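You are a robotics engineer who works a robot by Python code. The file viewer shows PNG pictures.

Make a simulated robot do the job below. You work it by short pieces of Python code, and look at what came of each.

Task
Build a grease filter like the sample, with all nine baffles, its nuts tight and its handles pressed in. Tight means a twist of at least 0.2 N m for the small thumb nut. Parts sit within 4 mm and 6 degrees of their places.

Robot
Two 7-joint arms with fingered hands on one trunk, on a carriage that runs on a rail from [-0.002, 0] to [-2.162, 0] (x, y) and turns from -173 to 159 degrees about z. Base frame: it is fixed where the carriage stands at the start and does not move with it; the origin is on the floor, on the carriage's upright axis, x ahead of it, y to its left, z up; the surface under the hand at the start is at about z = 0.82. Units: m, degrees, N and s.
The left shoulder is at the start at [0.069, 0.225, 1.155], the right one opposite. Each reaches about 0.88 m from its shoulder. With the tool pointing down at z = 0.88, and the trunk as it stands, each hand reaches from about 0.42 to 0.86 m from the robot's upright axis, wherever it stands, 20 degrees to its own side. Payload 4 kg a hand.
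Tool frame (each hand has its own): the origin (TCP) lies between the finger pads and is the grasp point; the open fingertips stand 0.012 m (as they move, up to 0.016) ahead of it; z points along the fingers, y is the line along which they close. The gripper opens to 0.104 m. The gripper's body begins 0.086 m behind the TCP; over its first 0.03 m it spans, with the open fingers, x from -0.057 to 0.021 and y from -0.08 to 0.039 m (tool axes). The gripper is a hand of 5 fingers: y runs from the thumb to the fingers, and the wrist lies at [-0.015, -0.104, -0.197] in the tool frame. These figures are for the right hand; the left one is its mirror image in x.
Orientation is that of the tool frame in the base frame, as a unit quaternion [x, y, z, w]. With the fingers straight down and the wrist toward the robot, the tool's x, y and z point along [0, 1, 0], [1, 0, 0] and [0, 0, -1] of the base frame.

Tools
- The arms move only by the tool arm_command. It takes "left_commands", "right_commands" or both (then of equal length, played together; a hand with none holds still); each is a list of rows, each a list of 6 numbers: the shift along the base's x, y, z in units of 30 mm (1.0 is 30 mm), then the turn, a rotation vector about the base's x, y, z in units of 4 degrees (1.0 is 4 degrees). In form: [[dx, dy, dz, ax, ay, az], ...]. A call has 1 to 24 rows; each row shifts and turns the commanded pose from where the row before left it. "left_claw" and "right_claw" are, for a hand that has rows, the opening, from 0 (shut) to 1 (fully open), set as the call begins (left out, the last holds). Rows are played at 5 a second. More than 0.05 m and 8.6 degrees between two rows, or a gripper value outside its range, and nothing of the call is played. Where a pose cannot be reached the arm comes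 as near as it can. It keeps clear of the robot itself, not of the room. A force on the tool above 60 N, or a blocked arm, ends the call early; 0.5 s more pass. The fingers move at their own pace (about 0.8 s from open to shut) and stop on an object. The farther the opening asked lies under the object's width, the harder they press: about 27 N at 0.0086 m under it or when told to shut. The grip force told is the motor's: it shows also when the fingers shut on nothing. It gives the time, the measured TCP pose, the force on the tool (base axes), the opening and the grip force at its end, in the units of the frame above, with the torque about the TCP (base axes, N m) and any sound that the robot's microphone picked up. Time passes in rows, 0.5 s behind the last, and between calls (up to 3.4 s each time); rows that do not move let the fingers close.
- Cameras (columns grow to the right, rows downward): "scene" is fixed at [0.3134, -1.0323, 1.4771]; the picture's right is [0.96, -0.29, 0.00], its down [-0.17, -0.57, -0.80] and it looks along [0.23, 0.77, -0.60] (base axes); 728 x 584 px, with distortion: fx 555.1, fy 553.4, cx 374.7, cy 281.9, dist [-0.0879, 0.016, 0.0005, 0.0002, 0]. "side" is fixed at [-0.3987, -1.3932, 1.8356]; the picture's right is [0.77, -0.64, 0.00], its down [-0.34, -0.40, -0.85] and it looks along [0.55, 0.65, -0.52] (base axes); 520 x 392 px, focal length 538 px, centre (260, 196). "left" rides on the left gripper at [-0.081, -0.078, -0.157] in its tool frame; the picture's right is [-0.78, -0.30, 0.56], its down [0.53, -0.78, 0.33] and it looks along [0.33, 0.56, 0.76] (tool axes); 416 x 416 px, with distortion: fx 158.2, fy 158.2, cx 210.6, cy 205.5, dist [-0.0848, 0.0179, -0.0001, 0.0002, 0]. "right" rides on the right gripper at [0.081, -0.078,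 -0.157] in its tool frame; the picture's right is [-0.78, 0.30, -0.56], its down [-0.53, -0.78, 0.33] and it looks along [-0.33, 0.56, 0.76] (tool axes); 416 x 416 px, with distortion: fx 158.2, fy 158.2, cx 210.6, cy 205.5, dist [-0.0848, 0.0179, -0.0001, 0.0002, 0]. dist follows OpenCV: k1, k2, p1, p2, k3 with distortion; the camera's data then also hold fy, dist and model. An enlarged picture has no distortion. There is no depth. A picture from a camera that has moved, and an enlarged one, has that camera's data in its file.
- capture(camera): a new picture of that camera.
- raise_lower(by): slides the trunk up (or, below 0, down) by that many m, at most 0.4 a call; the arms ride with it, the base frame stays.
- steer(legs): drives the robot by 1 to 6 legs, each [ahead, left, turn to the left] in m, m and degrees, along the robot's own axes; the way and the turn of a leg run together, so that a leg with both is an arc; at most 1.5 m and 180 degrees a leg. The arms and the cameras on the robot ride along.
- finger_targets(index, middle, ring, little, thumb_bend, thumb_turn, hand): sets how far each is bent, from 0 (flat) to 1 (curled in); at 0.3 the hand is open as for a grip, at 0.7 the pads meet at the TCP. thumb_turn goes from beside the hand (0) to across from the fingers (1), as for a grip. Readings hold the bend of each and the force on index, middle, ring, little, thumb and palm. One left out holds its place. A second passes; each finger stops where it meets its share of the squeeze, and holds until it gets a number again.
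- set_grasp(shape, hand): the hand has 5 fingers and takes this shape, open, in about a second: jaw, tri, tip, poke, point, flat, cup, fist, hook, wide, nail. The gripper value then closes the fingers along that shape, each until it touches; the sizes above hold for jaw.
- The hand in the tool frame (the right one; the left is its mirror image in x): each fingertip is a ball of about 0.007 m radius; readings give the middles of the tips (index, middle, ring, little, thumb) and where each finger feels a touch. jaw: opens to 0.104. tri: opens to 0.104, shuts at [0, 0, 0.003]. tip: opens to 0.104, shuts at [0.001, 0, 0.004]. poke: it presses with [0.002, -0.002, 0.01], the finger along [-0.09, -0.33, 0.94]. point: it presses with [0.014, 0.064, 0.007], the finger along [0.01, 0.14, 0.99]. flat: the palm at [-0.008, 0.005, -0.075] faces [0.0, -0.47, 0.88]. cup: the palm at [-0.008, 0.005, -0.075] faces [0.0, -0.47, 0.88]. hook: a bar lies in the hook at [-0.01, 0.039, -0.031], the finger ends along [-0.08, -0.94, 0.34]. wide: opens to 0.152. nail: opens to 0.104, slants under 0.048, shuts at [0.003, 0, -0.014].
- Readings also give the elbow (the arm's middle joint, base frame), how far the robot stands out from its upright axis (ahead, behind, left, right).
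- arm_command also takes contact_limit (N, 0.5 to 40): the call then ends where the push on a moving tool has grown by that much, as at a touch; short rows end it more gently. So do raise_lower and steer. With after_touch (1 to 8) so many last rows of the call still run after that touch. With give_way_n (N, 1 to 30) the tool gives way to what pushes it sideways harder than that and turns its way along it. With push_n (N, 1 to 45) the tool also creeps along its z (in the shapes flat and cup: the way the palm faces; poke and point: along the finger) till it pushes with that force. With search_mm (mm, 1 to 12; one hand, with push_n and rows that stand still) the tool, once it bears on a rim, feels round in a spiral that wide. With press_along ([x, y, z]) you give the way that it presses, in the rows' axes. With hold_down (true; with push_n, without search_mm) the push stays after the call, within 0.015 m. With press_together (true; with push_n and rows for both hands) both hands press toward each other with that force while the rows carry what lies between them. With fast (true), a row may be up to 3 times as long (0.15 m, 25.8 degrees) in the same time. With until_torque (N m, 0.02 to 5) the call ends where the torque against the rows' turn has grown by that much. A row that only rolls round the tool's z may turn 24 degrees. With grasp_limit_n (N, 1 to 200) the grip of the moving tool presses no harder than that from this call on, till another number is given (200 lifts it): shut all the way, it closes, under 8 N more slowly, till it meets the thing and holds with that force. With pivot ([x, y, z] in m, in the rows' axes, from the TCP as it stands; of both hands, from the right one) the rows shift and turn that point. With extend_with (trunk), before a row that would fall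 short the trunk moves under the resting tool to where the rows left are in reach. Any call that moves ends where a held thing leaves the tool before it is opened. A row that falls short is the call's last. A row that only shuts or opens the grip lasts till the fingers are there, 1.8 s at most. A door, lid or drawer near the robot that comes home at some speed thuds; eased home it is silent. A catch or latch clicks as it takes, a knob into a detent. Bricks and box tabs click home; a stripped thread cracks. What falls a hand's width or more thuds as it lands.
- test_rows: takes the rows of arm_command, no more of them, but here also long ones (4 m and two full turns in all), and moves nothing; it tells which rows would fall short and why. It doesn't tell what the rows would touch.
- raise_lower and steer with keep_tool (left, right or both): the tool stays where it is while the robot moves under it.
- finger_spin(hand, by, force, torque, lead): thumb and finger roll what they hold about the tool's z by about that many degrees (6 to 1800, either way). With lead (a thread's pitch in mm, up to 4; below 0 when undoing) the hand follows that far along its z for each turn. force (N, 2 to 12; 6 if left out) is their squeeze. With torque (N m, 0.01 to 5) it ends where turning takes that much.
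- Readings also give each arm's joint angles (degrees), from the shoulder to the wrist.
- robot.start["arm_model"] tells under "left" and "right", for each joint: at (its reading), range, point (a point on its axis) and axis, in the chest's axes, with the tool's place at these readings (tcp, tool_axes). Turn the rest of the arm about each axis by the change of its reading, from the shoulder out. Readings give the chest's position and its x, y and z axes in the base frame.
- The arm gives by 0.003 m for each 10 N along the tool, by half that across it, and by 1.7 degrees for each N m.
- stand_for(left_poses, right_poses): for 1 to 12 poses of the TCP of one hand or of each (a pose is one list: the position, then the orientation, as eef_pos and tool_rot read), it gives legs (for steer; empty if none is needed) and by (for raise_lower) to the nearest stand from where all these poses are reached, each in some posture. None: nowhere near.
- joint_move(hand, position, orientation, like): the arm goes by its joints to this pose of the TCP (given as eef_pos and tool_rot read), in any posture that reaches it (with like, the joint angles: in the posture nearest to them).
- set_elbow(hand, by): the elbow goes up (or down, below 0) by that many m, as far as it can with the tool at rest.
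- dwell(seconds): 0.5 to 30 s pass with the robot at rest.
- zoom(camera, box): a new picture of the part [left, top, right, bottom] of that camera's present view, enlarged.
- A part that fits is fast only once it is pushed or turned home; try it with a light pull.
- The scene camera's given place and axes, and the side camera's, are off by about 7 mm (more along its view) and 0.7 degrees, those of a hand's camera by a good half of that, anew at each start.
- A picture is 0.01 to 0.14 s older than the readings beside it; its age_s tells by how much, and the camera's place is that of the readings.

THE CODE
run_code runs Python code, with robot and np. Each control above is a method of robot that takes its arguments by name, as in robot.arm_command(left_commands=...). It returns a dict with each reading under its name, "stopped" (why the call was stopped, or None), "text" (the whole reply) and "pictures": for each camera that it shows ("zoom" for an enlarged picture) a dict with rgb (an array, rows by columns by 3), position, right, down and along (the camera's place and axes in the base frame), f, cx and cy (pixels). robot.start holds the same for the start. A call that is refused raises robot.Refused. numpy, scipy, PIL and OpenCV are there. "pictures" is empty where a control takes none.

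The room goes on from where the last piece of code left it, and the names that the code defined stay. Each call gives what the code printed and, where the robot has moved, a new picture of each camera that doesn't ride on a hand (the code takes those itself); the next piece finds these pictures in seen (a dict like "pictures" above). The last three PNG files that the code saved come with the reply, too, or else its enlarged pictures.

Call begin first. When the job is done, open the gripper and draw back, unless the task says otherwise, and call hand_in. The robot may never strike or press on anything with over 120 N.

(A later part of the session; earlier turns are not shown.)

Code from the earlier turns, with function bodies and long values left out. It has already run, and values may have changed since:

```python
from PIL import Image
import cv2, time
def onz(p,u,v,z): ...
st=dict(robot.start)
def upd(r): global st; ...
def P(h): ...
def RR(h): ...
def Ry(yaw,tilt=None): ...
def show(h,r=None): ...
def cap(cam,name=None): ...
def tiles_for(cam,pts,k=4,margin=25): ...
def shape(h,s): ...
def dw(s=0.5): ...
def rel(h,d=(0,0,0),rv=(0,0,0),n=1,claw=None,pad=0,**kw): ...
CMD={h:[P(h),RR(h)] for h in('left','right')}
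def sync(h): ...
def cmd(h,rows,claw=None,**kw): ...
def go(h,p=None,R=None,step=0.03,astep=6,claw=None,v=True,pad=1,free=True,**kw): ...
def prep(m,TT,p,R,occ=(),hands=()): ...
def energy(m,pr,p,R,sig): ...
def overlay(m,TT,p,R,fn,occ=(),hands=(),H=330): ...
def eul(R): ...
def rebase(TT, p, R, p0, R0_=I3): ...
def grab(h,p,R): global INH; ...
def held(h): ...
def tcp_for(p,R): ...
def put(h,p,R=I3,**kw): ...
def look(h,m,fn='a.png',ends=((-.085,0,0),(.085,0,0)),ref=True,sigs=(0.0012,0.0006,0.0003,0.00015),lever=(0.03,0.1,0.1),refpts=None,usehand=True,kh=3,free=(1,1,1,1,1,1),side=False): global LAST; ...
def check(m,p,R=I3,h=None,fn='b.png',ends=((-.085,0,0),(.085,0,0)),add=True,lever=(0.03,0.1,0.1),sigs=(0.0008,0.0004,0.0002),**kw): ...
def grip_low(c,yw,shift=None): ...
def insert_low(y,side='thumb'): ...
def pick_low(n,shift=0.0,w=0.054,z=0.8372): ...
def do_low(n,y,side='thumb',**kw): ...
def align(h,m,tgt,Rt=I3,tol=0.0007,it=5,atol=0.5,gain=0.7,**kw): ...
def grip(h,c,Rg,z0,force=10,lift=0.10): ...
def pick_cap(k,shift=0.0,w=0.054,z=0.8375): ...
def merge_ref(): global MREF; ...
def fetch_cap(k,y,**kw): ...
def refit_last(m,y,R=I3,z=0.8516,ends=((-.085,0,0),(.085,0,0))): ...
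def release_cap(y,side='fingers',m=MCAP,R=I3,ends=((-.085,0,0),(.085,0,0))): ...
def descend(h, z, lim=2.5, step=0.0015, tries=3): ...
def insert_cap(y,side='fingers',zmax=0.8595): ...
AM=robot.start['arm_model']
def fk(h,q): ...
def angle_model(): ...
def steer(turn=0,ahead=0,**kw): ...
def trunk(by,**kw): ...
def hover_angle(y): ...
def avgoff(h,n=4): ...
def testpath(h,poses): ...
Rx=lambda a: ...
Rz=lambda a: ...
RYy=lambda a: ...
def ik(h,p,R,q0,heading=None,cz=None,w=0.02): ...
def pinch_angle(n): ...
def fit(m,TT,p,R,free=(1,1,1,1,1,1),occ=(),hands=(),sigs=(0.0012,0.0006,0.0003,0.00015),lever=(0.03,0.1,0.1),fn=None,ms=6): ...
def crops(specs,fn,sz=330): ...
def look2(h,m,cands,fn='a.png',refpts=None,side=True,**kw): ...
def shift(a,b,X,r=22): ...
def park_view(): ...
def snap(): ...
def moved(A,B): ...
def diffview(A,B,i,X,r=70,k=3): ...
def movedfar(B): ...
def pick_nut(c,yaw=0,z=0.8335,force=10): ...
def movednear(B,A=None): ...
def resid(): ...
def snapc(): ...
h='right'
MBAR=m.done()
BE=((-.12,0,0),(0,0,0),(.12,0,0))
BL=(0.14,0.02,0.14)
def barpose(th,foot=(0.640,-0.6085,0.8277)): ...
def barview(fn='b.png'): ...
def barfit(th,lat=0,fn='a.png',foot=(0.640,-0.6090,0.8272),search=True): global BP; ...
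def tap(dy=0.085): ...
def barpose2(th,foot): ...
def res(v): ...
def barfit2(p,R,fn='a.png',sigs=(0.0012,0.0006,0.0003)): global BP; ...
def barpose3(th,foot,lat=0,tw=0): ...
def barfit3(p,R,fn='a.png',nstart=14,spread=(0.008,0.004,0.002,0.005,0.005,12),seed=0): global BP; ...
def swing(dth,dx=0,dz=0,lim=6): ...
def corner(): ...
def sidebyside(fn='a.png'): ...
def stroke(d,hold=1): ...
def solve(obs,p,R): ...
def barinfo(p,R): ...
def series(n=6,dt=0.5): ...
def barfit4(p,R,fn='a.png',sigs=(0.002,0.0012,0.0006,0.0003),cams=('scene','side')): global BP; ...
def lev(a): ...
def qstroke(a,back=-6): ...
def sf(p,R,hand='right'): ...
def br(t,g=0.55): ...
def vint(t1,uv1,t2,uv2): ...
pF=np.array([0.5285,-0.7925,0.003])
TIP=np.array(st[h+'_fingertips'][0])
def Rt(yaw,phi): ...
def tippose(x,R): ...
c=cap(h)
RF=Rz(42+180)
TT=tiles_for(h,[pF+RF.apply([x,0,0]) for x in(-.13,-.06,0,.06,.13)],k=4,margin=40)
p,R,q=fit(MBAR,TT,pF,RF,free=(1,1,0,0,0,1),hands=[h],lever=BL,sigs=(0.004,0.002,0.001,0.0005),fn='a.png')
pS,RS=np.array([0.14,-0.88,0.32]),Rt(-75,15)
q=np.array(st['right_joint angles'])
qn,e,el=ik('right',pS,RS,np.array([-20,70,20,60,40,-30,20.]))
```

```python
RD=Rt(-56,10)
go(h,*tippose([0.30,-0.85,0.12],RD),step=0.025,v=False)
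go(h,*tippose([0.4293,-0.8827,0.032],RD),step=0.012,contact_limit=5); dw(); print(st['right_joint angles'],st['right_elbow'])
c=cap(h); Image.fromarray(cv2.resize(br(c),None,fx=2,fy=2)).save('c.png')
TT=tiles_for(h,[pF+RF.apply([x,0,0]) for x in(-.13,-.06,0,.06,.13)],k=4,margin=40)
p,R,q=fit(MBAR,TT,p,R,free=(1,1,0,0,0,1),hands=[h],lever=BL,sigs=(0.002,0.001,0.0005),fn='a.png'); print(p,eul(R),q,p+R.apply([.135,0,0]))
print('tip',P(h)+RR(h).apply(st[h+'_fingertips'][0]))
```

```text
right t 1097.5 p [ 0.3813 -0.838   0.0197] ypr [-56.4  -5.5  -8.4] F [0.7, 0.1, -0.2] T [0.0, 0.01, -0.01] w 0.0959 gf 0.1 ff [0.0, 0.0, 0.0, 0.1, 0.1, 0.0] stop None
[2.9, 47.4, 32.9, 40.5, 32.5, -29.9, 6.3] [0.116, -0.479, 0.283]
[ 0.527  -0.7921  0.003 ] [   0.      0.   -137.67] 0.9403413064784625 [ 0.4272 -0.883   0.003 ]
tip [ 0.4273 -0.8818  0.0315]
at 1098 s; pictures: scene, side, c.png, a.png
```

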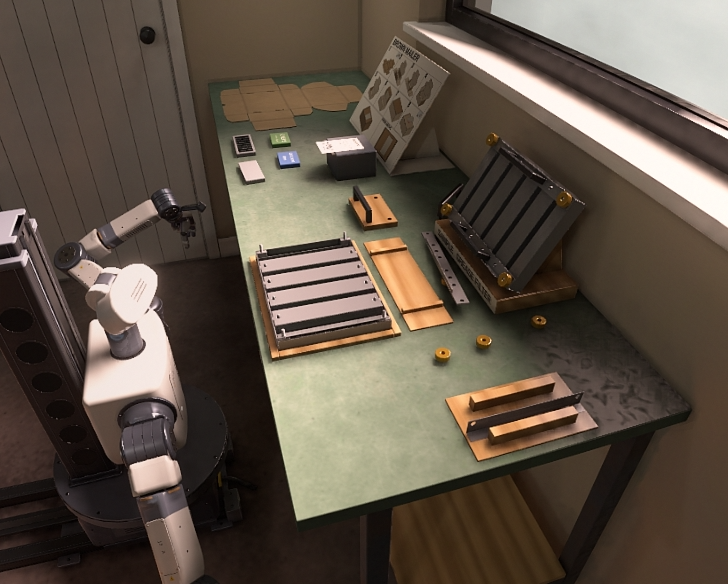

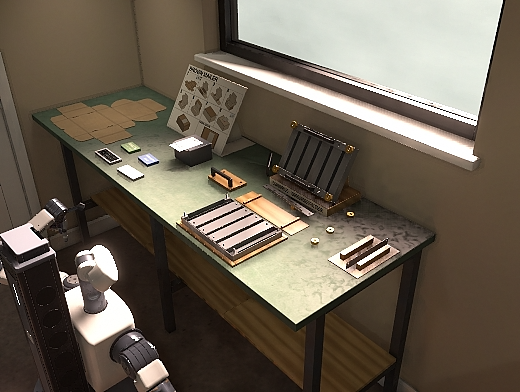

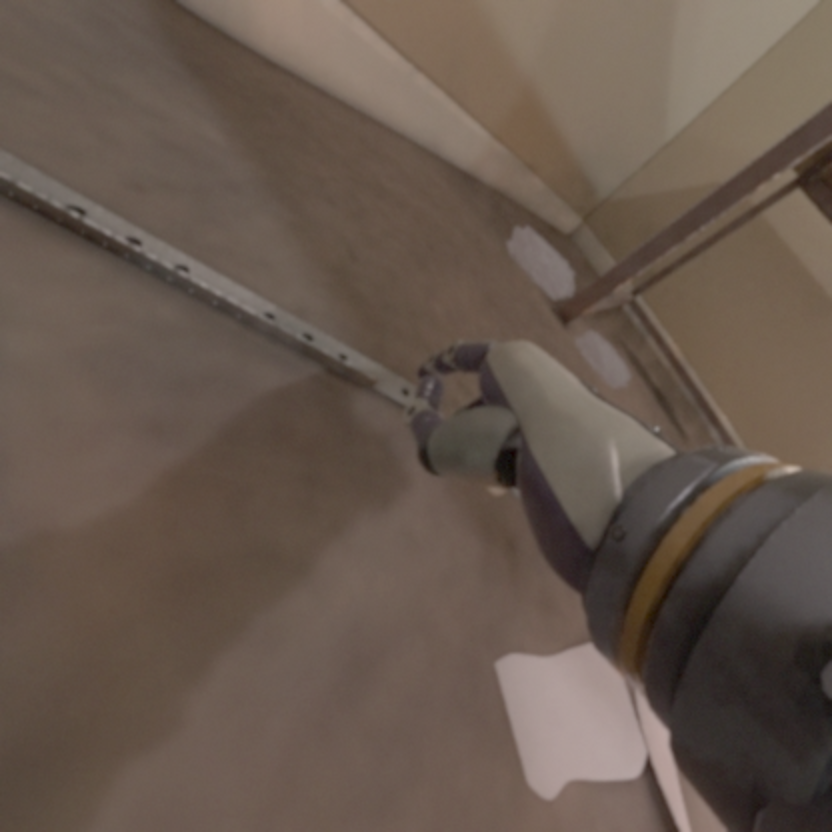

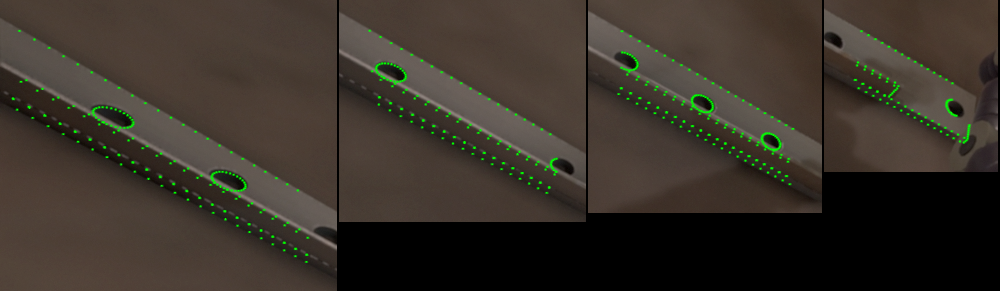

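```python
def tipnow(): return P(h)+RR(h).apply(st[h+'_fingertips'][0])
r=go(h,CMD[h][0]+[0,-0.001,-0.027],step=0.002,contact_limit=3,free=False); dw(); print('tip',tipnow(),st['right_finger forces'],st[h+'_wrist_force'])
if st['right_finger forces'][0]>0.5:
    r=go(h,CMD[h][0]+[-0.034,0.022,0],step=0.004,free=False); dw(); print('tip',tipnow(),st['right_finger forces'],st[h+'_wrist_force'])
c=cap(h); Image.fromarray(cv2.resize(br(c)[50:300,:300],None,fx=3,fy=3,interpolation=cv2.INTER_CUBIC)).save('c.png')
```

```text
right t 1101.6 p [ 0.3831 -0.8398 -0.0022] ypr [-56.5  -5.9  -8.7] F [0.3, 0.3, 1.3] T [-0.07, -0.08, 0.05] w 0.0 gf 0.1 ff [2.3, 0.1, 0.0, 0.0, 0.1, 0.0] stop stopped in row 14 (right hand): the force on the tool changed by as much as was asked; the commanded pose now lies on the row's line, as far along as the tool got
tip [ 0.4285 -0.8832  0.0109] [1.6, 0.1, 0.1, 0.0, 0.0, 0.1] [-0.3, -0.2, 0.7]
right t 1104.8 p [ 0.3495 -0.8173 -0.0026] ypr [-56.3  -5.5  -8.8] F [1.2, 0.4, 2.0] T [-0.13, -0.12, 0.0] w 0.0001 gf 0.0 ff [2.9, 0.0, 0.0, 0.0, 0.0, 0.0] stop None
tip [ 0.3967 -0.8622  0.0085] [2.6, 0.0, 0.0, 0.0, 0.0, 0.1] [0.7, -0.5, 2.2]
at 1105 s; pictures: scene, side, c.png
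```

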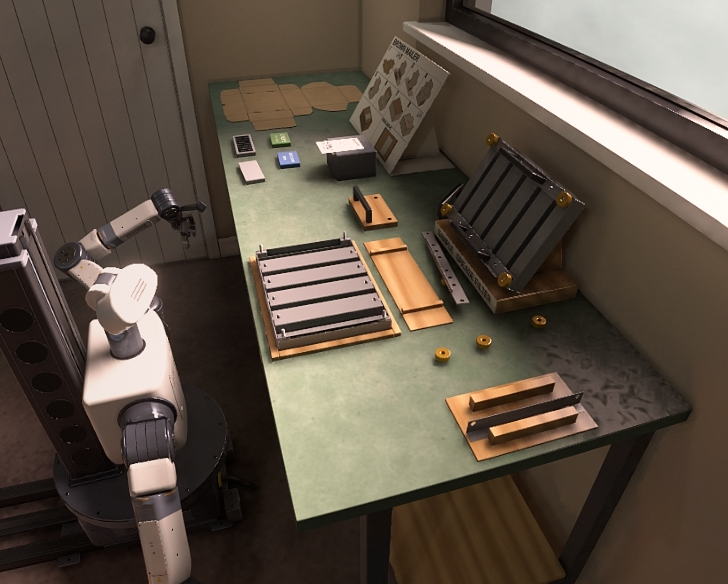

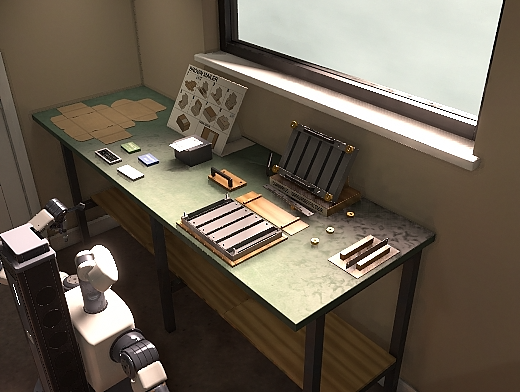

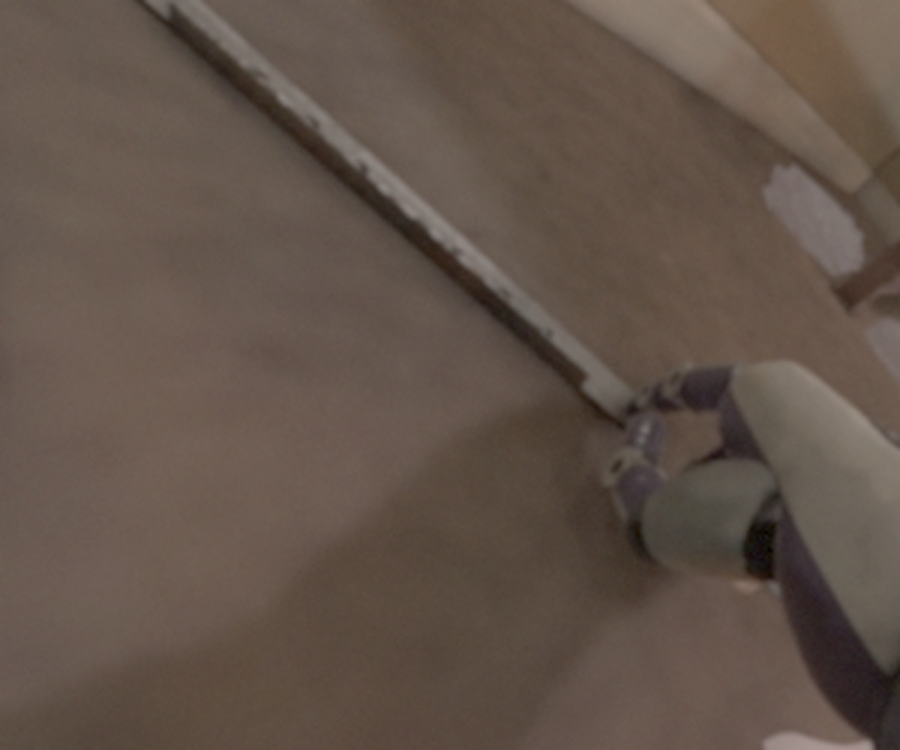

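```python
z_=CMD[h][0][2]+RD.apply(TIP)[2]
for x,y in [(0.34,-0.81),(0.28,-0.755),(0.17,-0.72),(0.06,-0.70)]:
    r=go(h,*tippose([x,y,z_],RD),step=0.007,free=False,v=False); dw(); F=st['right_finger forces'][0]; print('tip',tipnow(),st['right_finger forces'],st[h+'_wrist_force'],st['right_joint angles'])
    if F<0.6 or F>8 or r['stopped']: break
go(h,CMD[h][0]+[0,0,0.03],step=0.01,v=False)
go(h,[0.16,-0.66,0.14],Ry(-90)); dw()
c=cap(h); Image.fromarray(cv2.resize(br(c),None,fx=2,fy=2)).save('c.png')
```

```text
tip [ 0.3398 -0.809   0.0081] [4.4, 0.0, 0.0, 0.0, 0.1, 0.0] [0.2, -0.8, 4.0] [-20.9, 32.8, 45.6, 70.1, 26.5, -34.4, 15.5]
tip [ 0.2789 -0.7518  0.0092] [4.5, 0.0, 0.0, 0.1, 0.0, 0.0] [0.2, 0.3, 3.2] [-31.4, 22.1, 50.2, 86.0, 24.8, -35.8, 17.3]
tip [ 0.1674 -0.7156  0.0091] [3.4, 0.0, 0.0, 0.0, 0.0, 0.0] [1.2, 0.2, 2.8] [-47.8, 13.7, 52.6, 93.9, 34.6, -27.5, 13.7]
tip [ 0.0587 -0.6992  0.0081] [4.0, 0.0, 0.0, 0.0, 0.1, 0.1] [-0.1, -1.4, 2.3] [-66.8, 14.0, 45.6, 91.2, 52.2, -8.8, 9.9]
right t 1123.7 p [ 0.1586 -0.6595  0.1389] ypr [-90.    0.5   0.3] F [0.2, -0.1, 0.2] T [-0.02, 0.01, 0.01] w 0.0001 gf 0.0 ff [0.0, 0.1, 0.0, 0.0, 0.1, 0.0] stop None
at 1124 s; pictures: scene, side, c.png
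```

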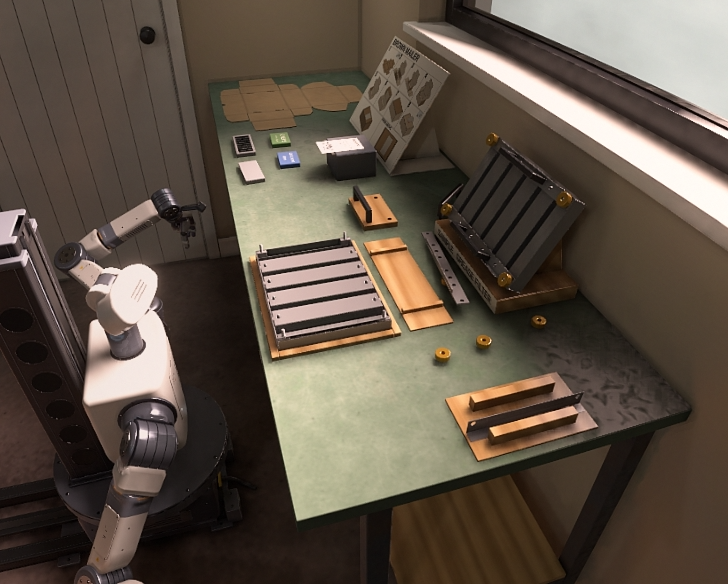

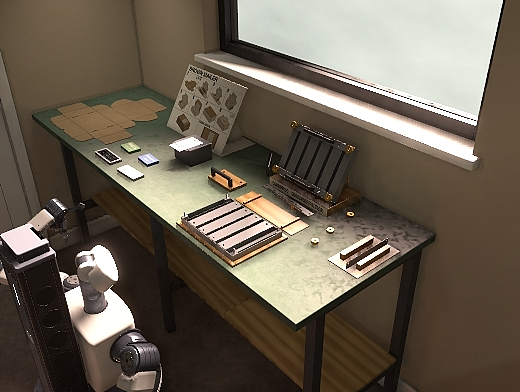

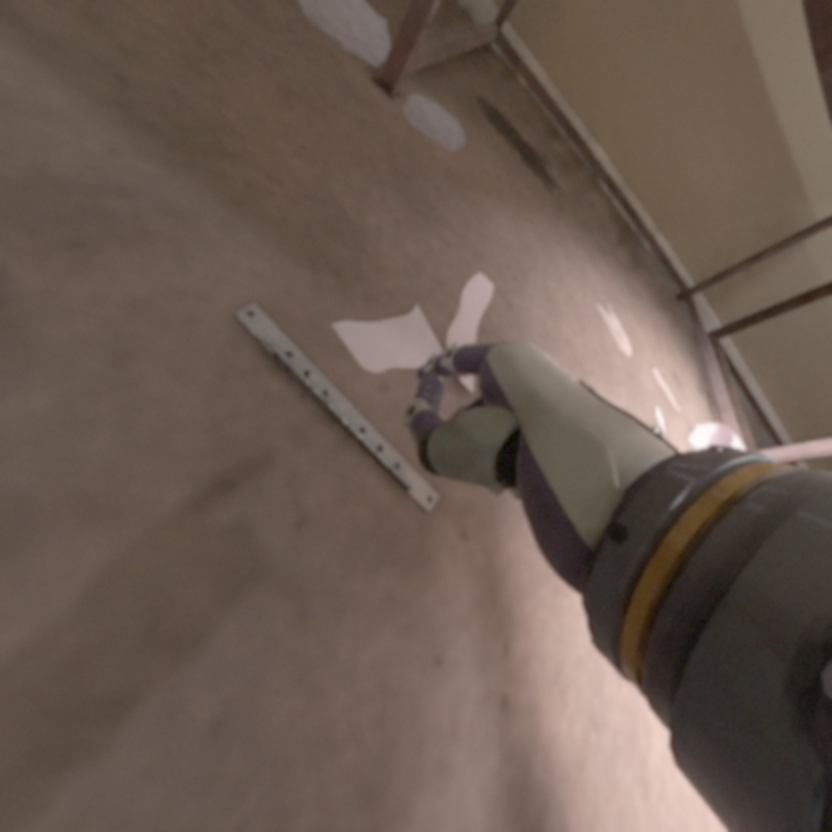

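```python
h1,h2=onz(c,251/2,313/2,0.003),onz(c,430/2,499/2,0.003); print(h1,h2,np.linalg.norm(h1-h2))
pF=(h1+h2)/2; e=h2-h1; RF=Rz(np.degrees(np.arctan2(e[1],e[0])))
def floorfit(p,R,fn='a.png',free=(1,1,0,0,0,1),sigs=(0.002,0.001,0.0005)):
    TT=tiles_for(h,[p+R.apply([x,0,0]) for x in(-.13,-.06,0,.06,.13)],k=4,margin=40)
    p,R,q=fit(MBAR,TT,p,R,free=free,hands=[h],lever=BL,sigs=sigs,fn=fn); print(p,eul(R),round(q,2)); return p,R
pF,RF=floorfit(pF,RF); print('rib side',RF.apply([0,-1,0]))
ny=RF.apply([0,1,0]); yw=np.degrees(np.arctan2(ny[1],ny[0])); print(yw)
shape(h,'nail')
testpath(h,[([pF[0],pF[1],0.06],Ry(yw)),([pF[0],pF[1],0.0],Ry(yw))])
go(h,[pF[0],pF[1],0.05],Ry(yw),claw=0.036/0.104); dw(); print(st[h+'_fingertips'],st['right_joint angles'])
pF,RF=floorfit(pF,RF)
crops([(h,P(h),0.05)],'b.png',sz=600)
```

```text
[ 0.3176 -0.7703  0.003 ] [ 0.0564 -0.6973  0.003 ] 0.2712402703822633
[ 0.1878 -0.733   0.003 ] [  0.     0.   164.38] 0.93
rib side [0.2692 0.9631 0.    ]
-105.61748630035726
every row is in reach
right t 1126.7 p [ 0.1874 -0.7332  0.0489] ypr [-105.5    0.2    0.4] F [-0.1, 0.6, 0.7] T [-0.02, -0.02, 0.03] w 0.0339 gf 0.0 ff [0.0, 0.0, 0.0, 0.1, 0.0, 0.0] stop None
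[[0.002, 0.0255, -0.0134], [-0.0085, -0.0041, -0.0469], [-0.0251, -0.0065, -0.0544], [-0.0358, -0.0082, -0.0618], [0.0008, -0.0262, -0.0153]] [-19.9, 25.6, 56.3, 89.2, -0.3, -78.4, 59.0]
[ 0.1863 -0.7328  0.003 ] [  0.     0.   164.39] 1.03
at 1127 s; pictures: scene, side, a.png, b.png
```

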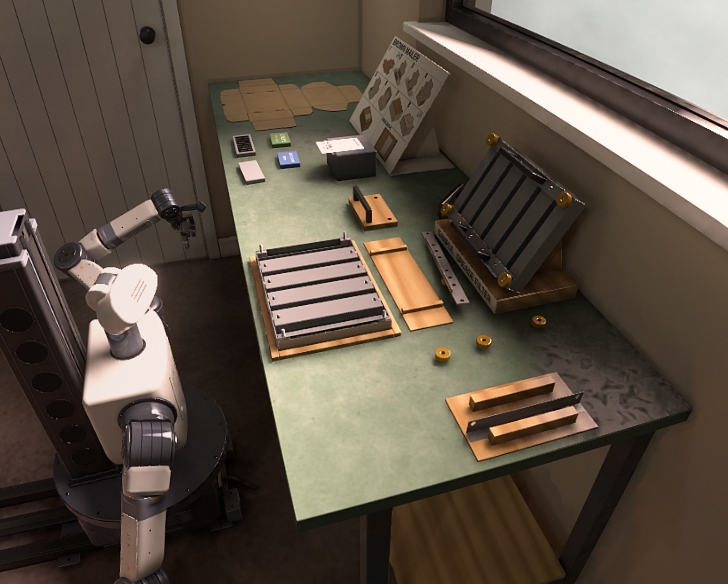

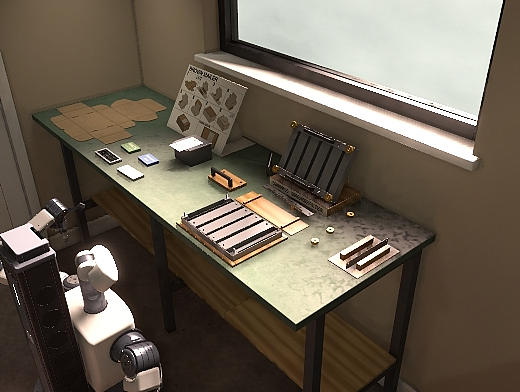

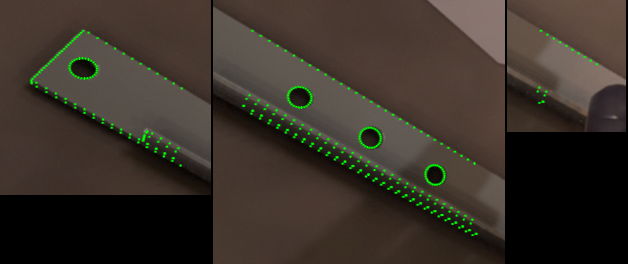

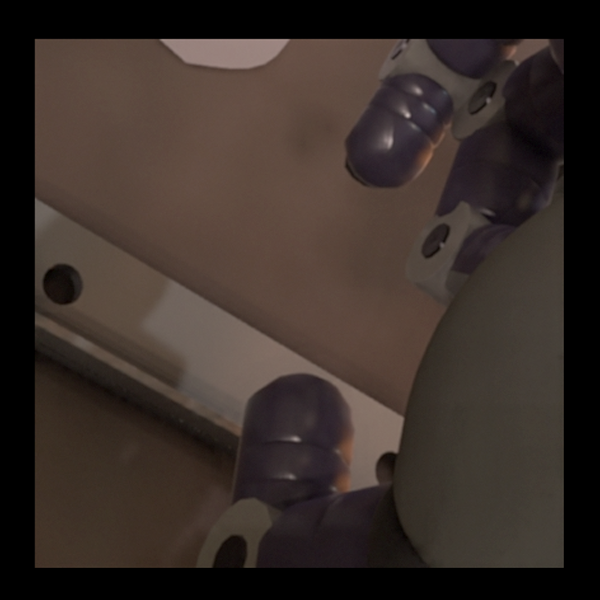

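```python
Rg=Ry(yw); tgt=pF-Rg.apply([0.0014,-0.0004,0]); tgt[2]=0.012
go(h,tgt,Rg,step=0.01,v=False); o=avgoff(h,2); print(o)
r=go(h,np.array([tgt[0],tgt[1],0.0])-o,step=0.003,contact_limit=3,free=False)
r=cmd(h,[[0]*6]*5,push_n=3); show(h); print(st[h+'_fingertips'])
r=cmd(h,[[0]*6]*5,claw=0,push_n=3,grasp_limit_n=5); show(h); print(st[h+'_fingertips'])
crops([(h,P(h)+[0,0,0.012],0.04)],'b.png',sz=500)
r=rel(h,[0,0,0.032],n=4,pad=1); show(h); print(st[h+'_fingertips'])
crops([(h,P(h)+[0,0,0.012],0.04)],'c.png',sz=500)
c=cap(h); Image.fromarray(cv2.resize(br(c),None,fx=1.5,fy=1.5)).save('a.png')
```

```text
[[-0.0008  0.0003 -0.0003]
 [-0.0014 -0.0002  0.0019]]
[-0.0011  0.0001  0.0008]
right t 1132.7 p [ 0.184  -0.7316 -0.0007] ypr [-105.5    0.2    0.5] F [-0.4, 0.2, -0.9] T [-0.03, 0.01, 0.03] w 0.0364 gf 0.1 ff [0.1, 0.0, 0.0, 0.1, 0.0, 0.0] stop None
right t 1134.0 p [ 0.1842 -0.7324 -0.0059] ypr [-105.5    0.1    0.4] F [-0.8, -0.5, 1.6] T [0.01, 0.01, 0.03] w 0.0364 gf 0.1 ff [1.0, 0.0, 0.1, 0.0, 0.0, 0.0] stop None
[[0.002, 0.0255, -0.0134], [-0.0085, -0.0041, -0.0469], [-0.0251, -0.0065, -0.0544], [-0.0358, -0.0082, -0.0618], [0.0008, -0.0262, -0.0153]]
right t 1136.5 p [ 0.1844 -0.7327 -0.0063] ypr [-105.5   -0.     0.2] F [-0.5, -0.1, 2.2] T [-0.05, -0.02, 0.03] w 0.0192 gf 4.9 ff [6.6, 0.1, 0.0, 0.0, 6.6, 0.0] stop None
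[[0.0033, 0.0156, -0.0138], [-0.0093, -0.0026, -0.0569], [-0.0255, -0.004, -0.0643], [-0.0369, -0.0059, -0.0687], [0.0025, -0.0196, -0.0151]]
right t 1137.7 p [ 0.185  -0.732   0.0238] ypr [-105.5   -0.     0.3] F [0.4, 0.0, -1.0] T [0.03, 0.01, 0.0] w 0.0186 gf 4.9 ff [4.7, 0.2, 0.0, 0.0, 4.7, 0.0] stop None
[[0.0032, 0.0163, -0.0121], [-0.0093, -0.0026, -0.0569], [-0.0255, -0.004, -0.0643], [-0.0369, -0.0059, -0.0687], [0.0026, -0.0173, -0.0152]]
at 1138 s; pictures: scene, side, b.png, c.png, a.png
```

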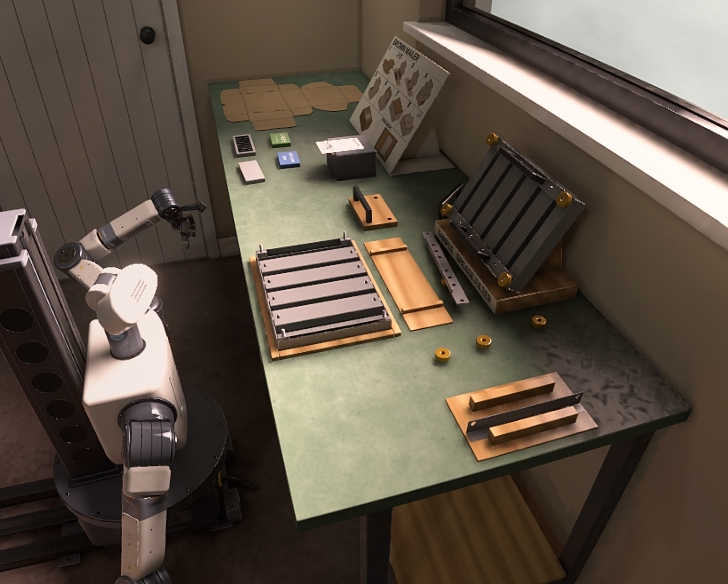

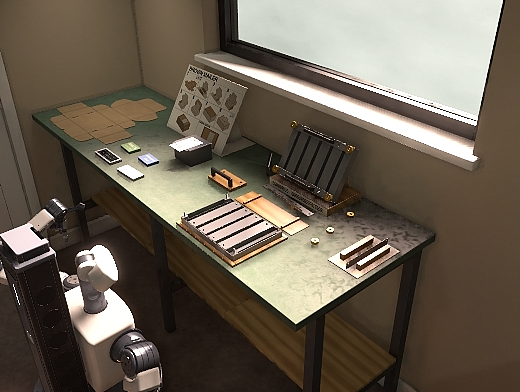

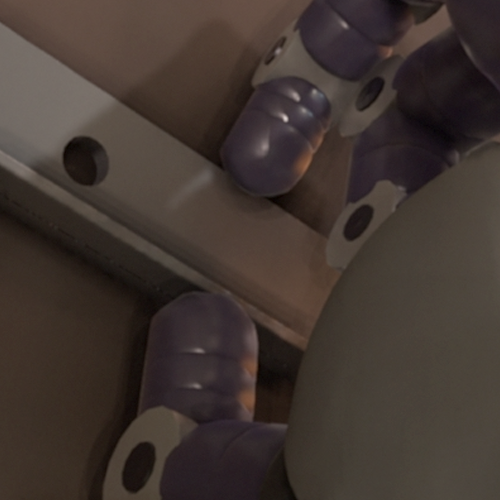

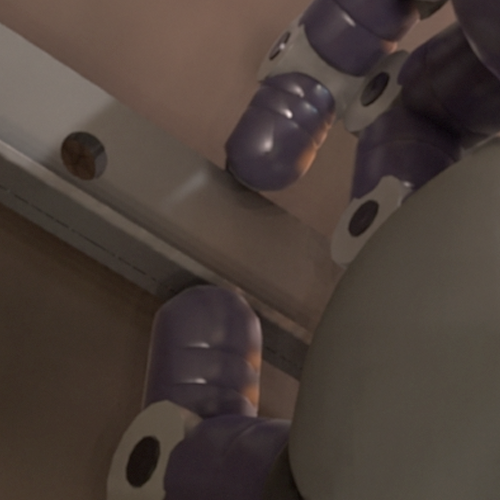

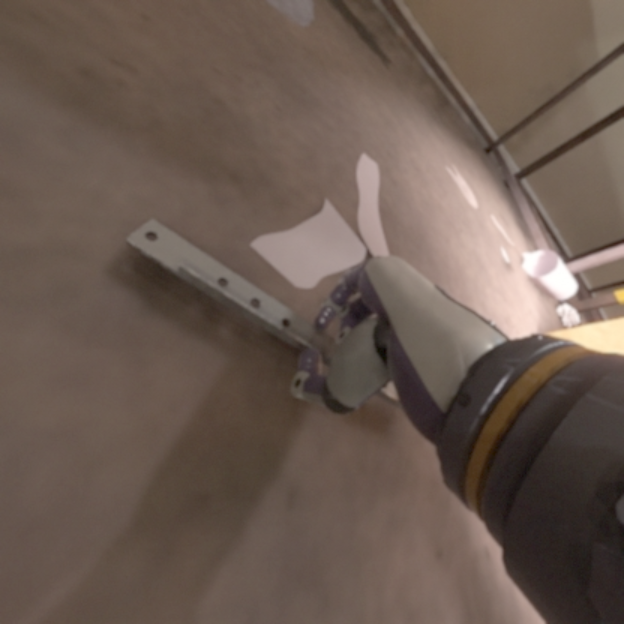

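```python
p,R=floorfit(pF+[0,0,0.03],RF,free=(1,1,1,1,1,1),sigs=(0.003,0.002,0.001,0.0005)); sync(h); grab(h,p,R); print(INH[0],INH[1].as_matrix().round(2))
rel(h,[0,0,0.02],n=2)
for k in range(2):
    cmd(h,[[0,0,0.6,0,0,0],[0,0,-0.6,0,0,0],[0.7,0,0,0,0,0],[-0.7,0,0,0,0,0],[0,0.7,0,0,0,1],[0,-0.7,0,0,0,-1],[0]*6])
dw(8); show(h); print(st[h+'_fingertips'])
p,R=floorfit(*held(h),free=(1,1,1,1,1,1),sigs=(0.003,0.002,0.001,0.0005),fn='b.png'); grab(h,p,R); print(INH[0],INH[1].as_matrix().round(2))
crops([(h,P(h)+[0,0,0.012],0.04)],'c.png',sz=500)
```

```text
[ 0.1888 -0.7322  0.0341] [ -1.12  -2.18 163.08] 0.72
[ 0.0038 -0.0009 -0.0103] [[-1.   -0.03  0.04]
 [-0.02  1.    0.01]
 [-0.04  0.01 -1.  ]]
right t 1149.7 p [ 0.1853 -0.7327  0.0421] ypr [-105.5    0.    -0. ] F [0.2, -1.0, -1.1] T [-0.01, -0.01, 0.01] w 0.0181 gf 5.1 ff [4.7, 0.0, 0.1, 0.0, 4.6, 0.0] stop None
[[0.0028, 0.0163, -0.0129], [-0.0093, -0.0026, -0.0569], [-0.0255, -0.004, -0.0643], [-0.0369, -0.0059, -0.0687], [0.0035, -0.0193, -0.0137]]
[ 0.1875 -0.7332  0.0519] [ -0.46  -2.82 163.6 ] 0.66
[ 0.0028  0.0004 -0.0081] [[-1.   -0.02  0.05]
 [-0.02  1.    0.  ]
 [-0.05  0.   -1.  ]]
at 1150 s; pictures: scene, side, a.png, b.png, c.png
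```

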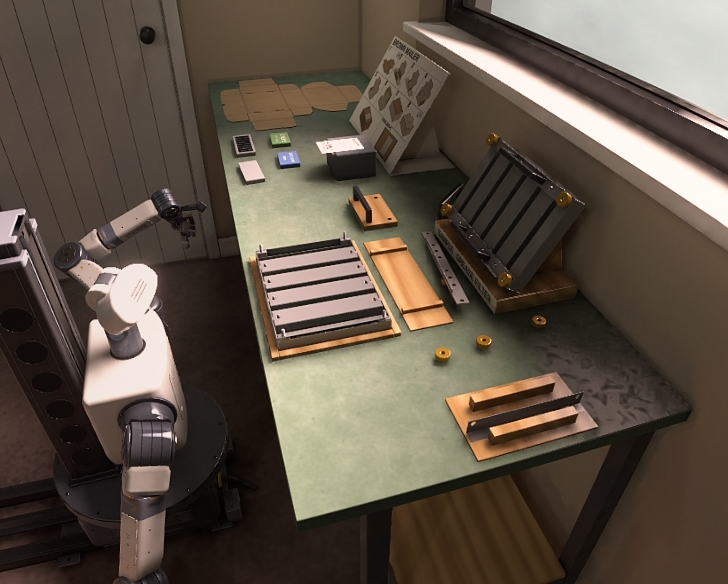

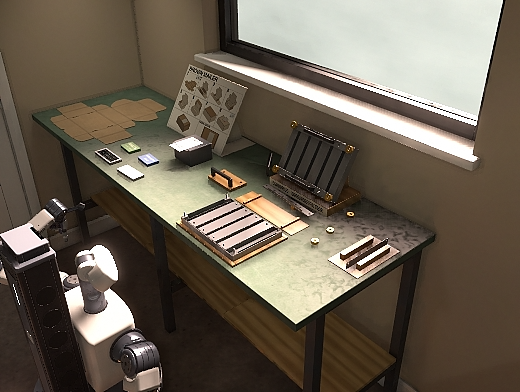

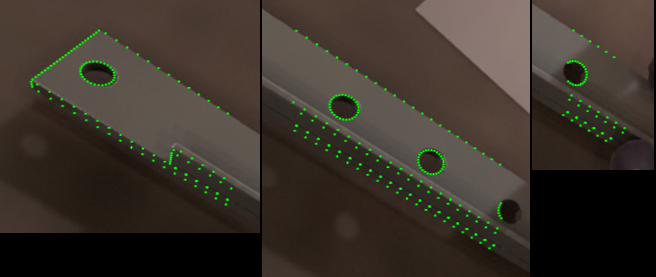

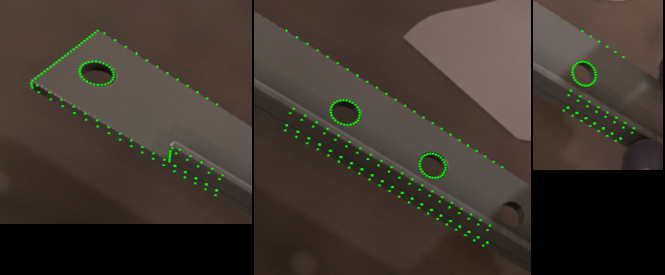

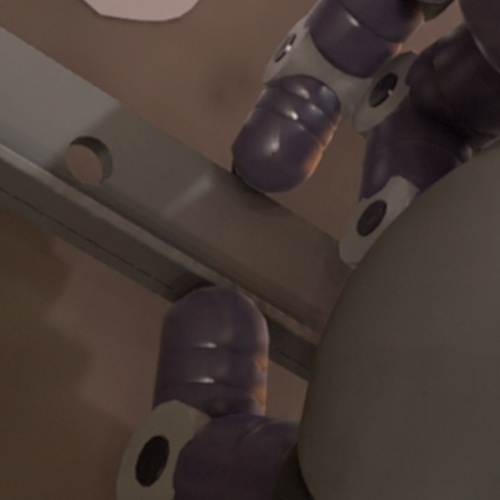

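```python
def ok():
    w=st[h+'_gripper_width']; ff=st['right_finger forces']; good=w>0.012 and ff[4]>2 and not st['stopped']
    if not good: print('GRIP?',w,ff,st['stopped'])
    return good
testpath(h,[([0.12,-0.68,0.20],Ry(-95)),([0.10,-0.68,0.33],Ry(-90))])
go(h,[0.12,-0.68,0.20],Ry(-95),step=0.015,astep=2,v=False)
if ok(): go(h,[0.10,-0.68,0.33],Ry(-90),step=0.015,astep=2); print(st['stands out'],st['right_joint angles'])
if ok(): trunk(0.33)
if ok(): trunk(0.32)
show(h); print(st[h+'_fingertips'])
crops([(h,P(h)+[0,0,0.012],0.04)],'c.png',sz=500)
```

```text
every row is in reach
right t 1154.6 p [ 0.0999 -0.6816  0.3281] ypr [-90.    0.1  -0.3] F [0.7, -0.3, -0.7] T [0.02, -0.03, -0.01] w 0.0187 gf 5.5 ff [5.9, 0.1, 0.0, 0.0, 5.8, 0.0] stop None
[0.248, 2.383, 0.714, 0.744] [-43.4, 33.6, 93.8, 122.2, 34.7, -109.0, 39.4]
[-0.0019, -0.0007, 0.8352] None
[]
[-0.0011, -0.0004, 1.156] None
[]
right t 1163.5 p [ 0.0994 -0.6817  0.9782] ypr [-90.1   0.1  -0.3] F [-0.7, -0.4, -0.6] T [-0.01, -0.01, 0.02] w 0.0187 gf 4.8 ff [5.8, 0.0, 0.0, 0.0, 5.8, 0.1] stop None
[[0.0028, 0.0163, -0.0129], [-0.0093, -0.0026, -0.0569], [-0.0255, -0.004, -0.0643], [-0.0369, -0.0059, -0.0687], [0.0026, -0.0191, -0.0147]]
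at 1164 s; pictures: scene, side, c.png
```

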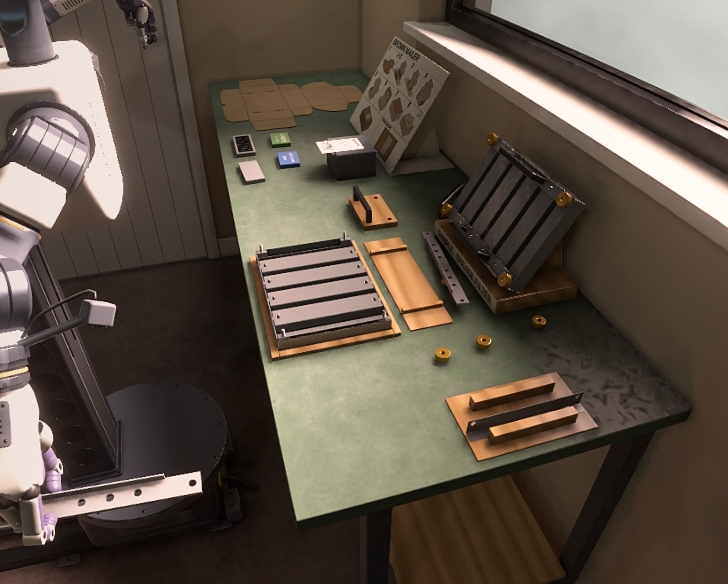

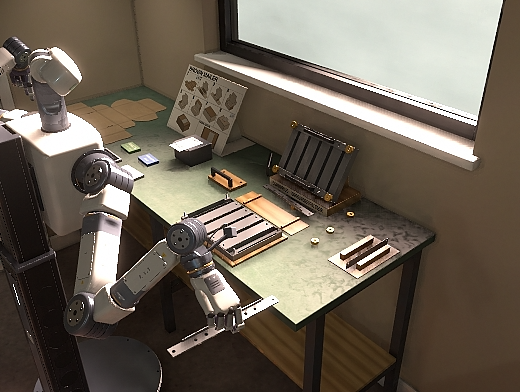

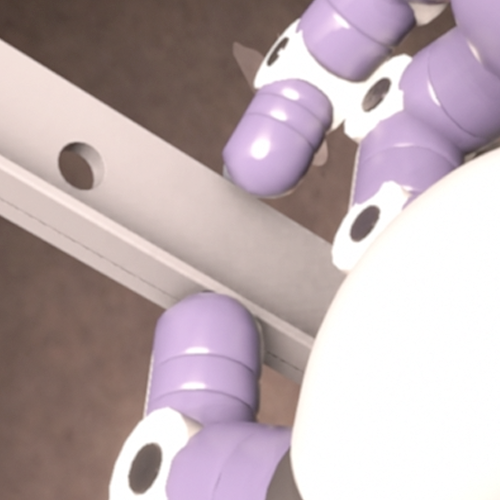

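```python
print(st['right_elbow'],st['right_joint angles'])
go(h,[0.22,-0.66,0.96],Ry(-85),step=0.015,astep=2,v=False)
r=upd(robot.set_elbow(hand=h,by=0.15)); sync(h); print(st['right_elbow'],st['right_joint angles']); ok()
testpath(h,[([0.47,-0.53,0.93],Ry(-70)),([0.55,-0.42,0.93],Ry(-30)),([0.62,-0.21,0.93],Ry(0)),([0.62,-0.21,0.83],Ry(0))])
if ok(): go(h,[0.47,-0.53,0.93],Ry(-70),step=0.015,astep=2); print(st['right_elbow'],st['right_joint angles'])
```

```text
[-0.1046, -0.4339, 0.9575] [-43.7, 33.4, 93.6, 122.2, 34.8, -108.5, 39.7]
[-0.1062, -0.4962, 1.0634] [-66.2, 47.9, 82.9, 122.1, 46.0, -96.3, 69.5]
every row is in reach
right t 1171.6 p [ 0.4707 -0.5275  0.9331] ypr [-69.7   0.    0.1] F [0.5, 0.3, -1.6] T [0.01, 0.0, 0.02] w 0.0187 gf 5.5 ff [5.5, 0.0, 0.0, 0.0, 5.6, 0.1] stop None
[0.1292, -0.56, 1.169] [-47.5, 93.9, 41.3, 111.5, 53.5, -88.4, 99.1]
at 1172 s; pictures: scene, side
```

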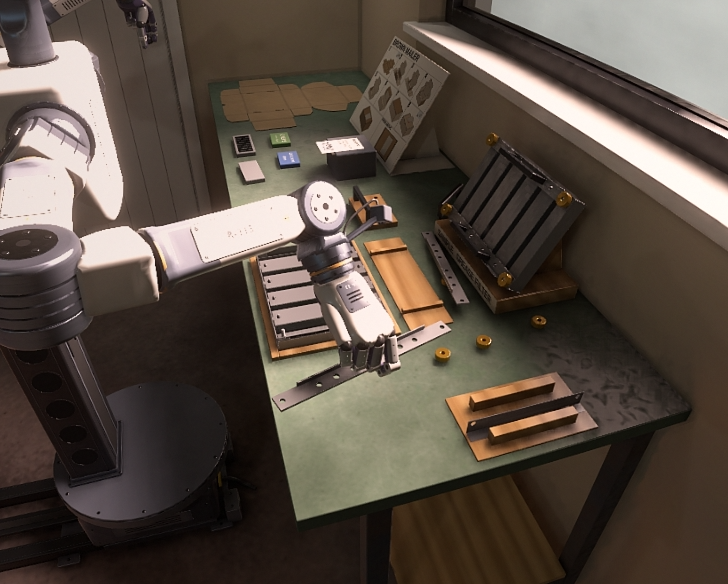

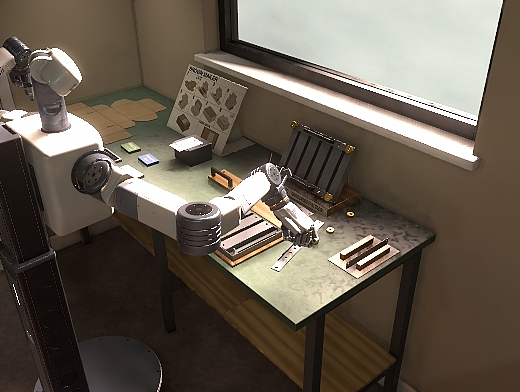

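```python
q=np.array(st['right_joint angles'])
testpath(h,[([0.52,-0.45,0.93],Ry(-100)),([0.56,-0.36,0.93],Ry(-140)),([0.62,-0.21,0.93],Ry(-179)),([0.62,-0.21,0.83],Ry(-179))])
testpath(h,[([0.55,-0.42,0.93],Ry(-10)),([0.60,-0.30,0.93],Ry(50)),([0.62,-0.21,0.93],Ry(110)),([0.62,-0.21,0.93],Ry(179)),([0.62,-0.21,0.83],Ry(179))])
rng=np.random.default_rng(0); rg=np.array(AM[h]['range'])
for cz in (1.155,1.3,1.44):
    S=[]
    for i in range(12):
        qq,e,el=ik(h,np.array([0.62,-0.21,0.83]),Ry(180),rng.uniform(rg[:,0],rg[:,1]),cz=cz,w=0.003)
        if e<1: S.append((qq.astype(int).tolist(),el))
    print(cz,len(S),S[:4])
```

```text
right hand would fall short: row 13, 14, 15, 16, 17, 18, 19, 20, 21, 22, 23, 24 (row 13: joint 1, 2 at its end (1 is at the shoulder); short by 0.026 m and 6.0 degrees; another posture of the arm reaches the last pose; with extend_with the robot looks for a place from which the rows are in reach)
right hand would fall short: row 12, 13, 14, 15, 16, 17, 18, 19, 20 (row 12: joint 1, 2 at its end (1 is at the shoulder); short by 0.017 m and 12.0 degrees; another posture of the arm reaches the last pose; with extend_with the robot looks for a place from which the rows are in reach)
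1.155 5 [([84, 3, -147, 12, -30, 111, 6], array([ 0.413, -0.216,  1.101])), ([84, -3, 147, 12, 33, 111, -1], array([ 0.413, -0.201,  1.101])), ([79, 6, -94, 12, 99, -115, -170], array([ 0.411, -0.225,  1.09 ])), ([80, 5, -101, 12, -75, 114, 9], array([ 0.412, -0.223,  1.092]))]
1.3 0 []
1.44 0 []
at 1172 s; pictures: scene, side
```

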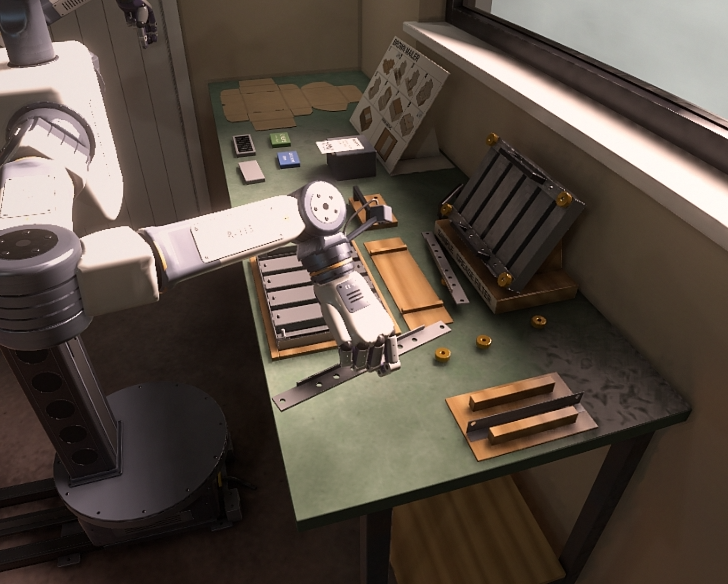

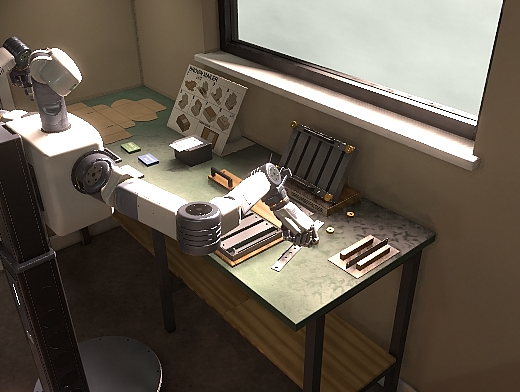

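```python
testpath(h,[([0.55,-0.42,0.93],Ry(-30)),([0.625,-0.21,0.93],Ry(0)),([0.625,-0.21,0.83],Ry(0))])
go(h,[0.55,-0.42,0.93],Ry(-30),step=0.015,astep=3,v=False)
if ok(): go(h,[0.625,-0.21,0.90],Ry(0),step=0.015,astep=3); print(st['right_elbow'],st['right_joint angles'])
dw(); p,R=look(h,MBAR,ends=BE,lever=BL,ref=False,sigs=(0.002,0.001,0.0005,0.00025))
```

```text
right hand would fall short: row 24 (row 24: joint 1, 2 at its end (1 is at the shoulder); short by 0.004 m and 0.0 degrees; another posture of the arm reaches the last pose; with extend_with the robot looks for a place from which the rows are in reach)
right t 1178.3 p [ 0.6252 -0.2096  0.9008] ypr [ 0.   0.2 -0.2] F [0.3, 0.7, -1.1] T [0.0, -0.03, 0.0] w 0.0187 gf 5.3 ff [5.3, 0.1, 0.0, 0.1, 5.3, 0.0] stop None
[0.3317, -0.4158, 1.2713] [-61.2, 141.0, 39.1, 101.8, 63.5, -39.8, 80.7]
part [ 0.6242 -0.2076  0.9116] [ -2.95  -4.08 -90.67] q 1.04 vs guess [-1.3 -0.5  3.3]
at 1179 s; pictures: scene, side, a.png
```

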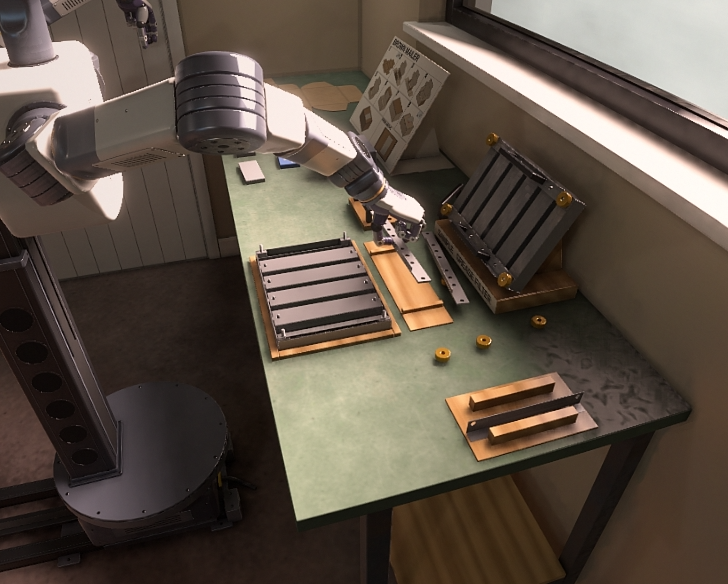

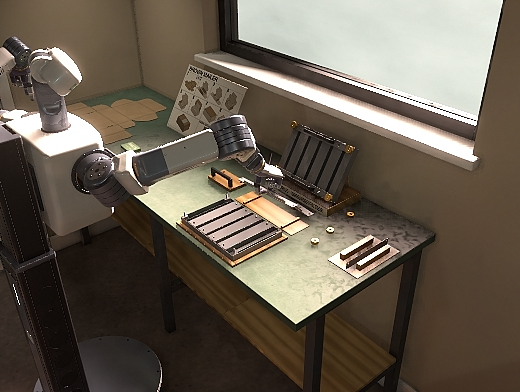

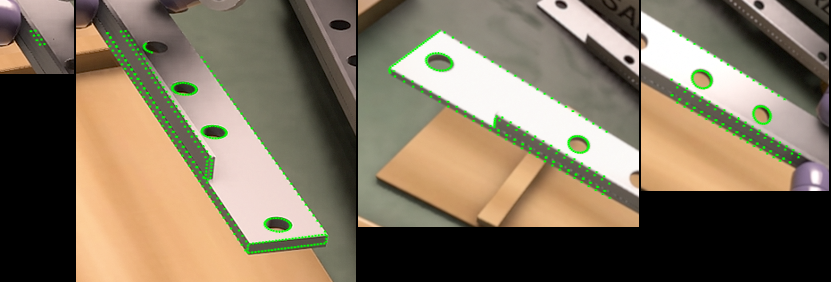

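```python
trunk(-0.055); ok(); r=trunk(-0.0175,contact_limit=3); dw(); show(h)
p,R=look(h,MBAR,ends=BE,lever=BL,ref=False,sigs=(0.003,0.002,0.001,0.0005,0.00025))
```

```text
[-0.002, 0.0004, 1.0985] None
[]
[-0.0018, 0.0004, 1.0842] None
[]
right t 1182.3 p [ 0.6259 -0.2098  0.8293] ypr [ 0.   0.2 -0.2] F [-0.9, 0.4, -0.2] T [-0.01, 0.02, -0.01] w 0.0187 gf 5.1 ff [5.4, 0.0, 0.1, 0.0, 5.2, 0.0] stop None
part [ 0.6244 -0.2053  0.8378] [ -5.68  -0.11 -90.4 ] q 0.92 vs guess [-0.6  2.2 -3. ]
at 1182 s; pictures: scene, side, a.png
```

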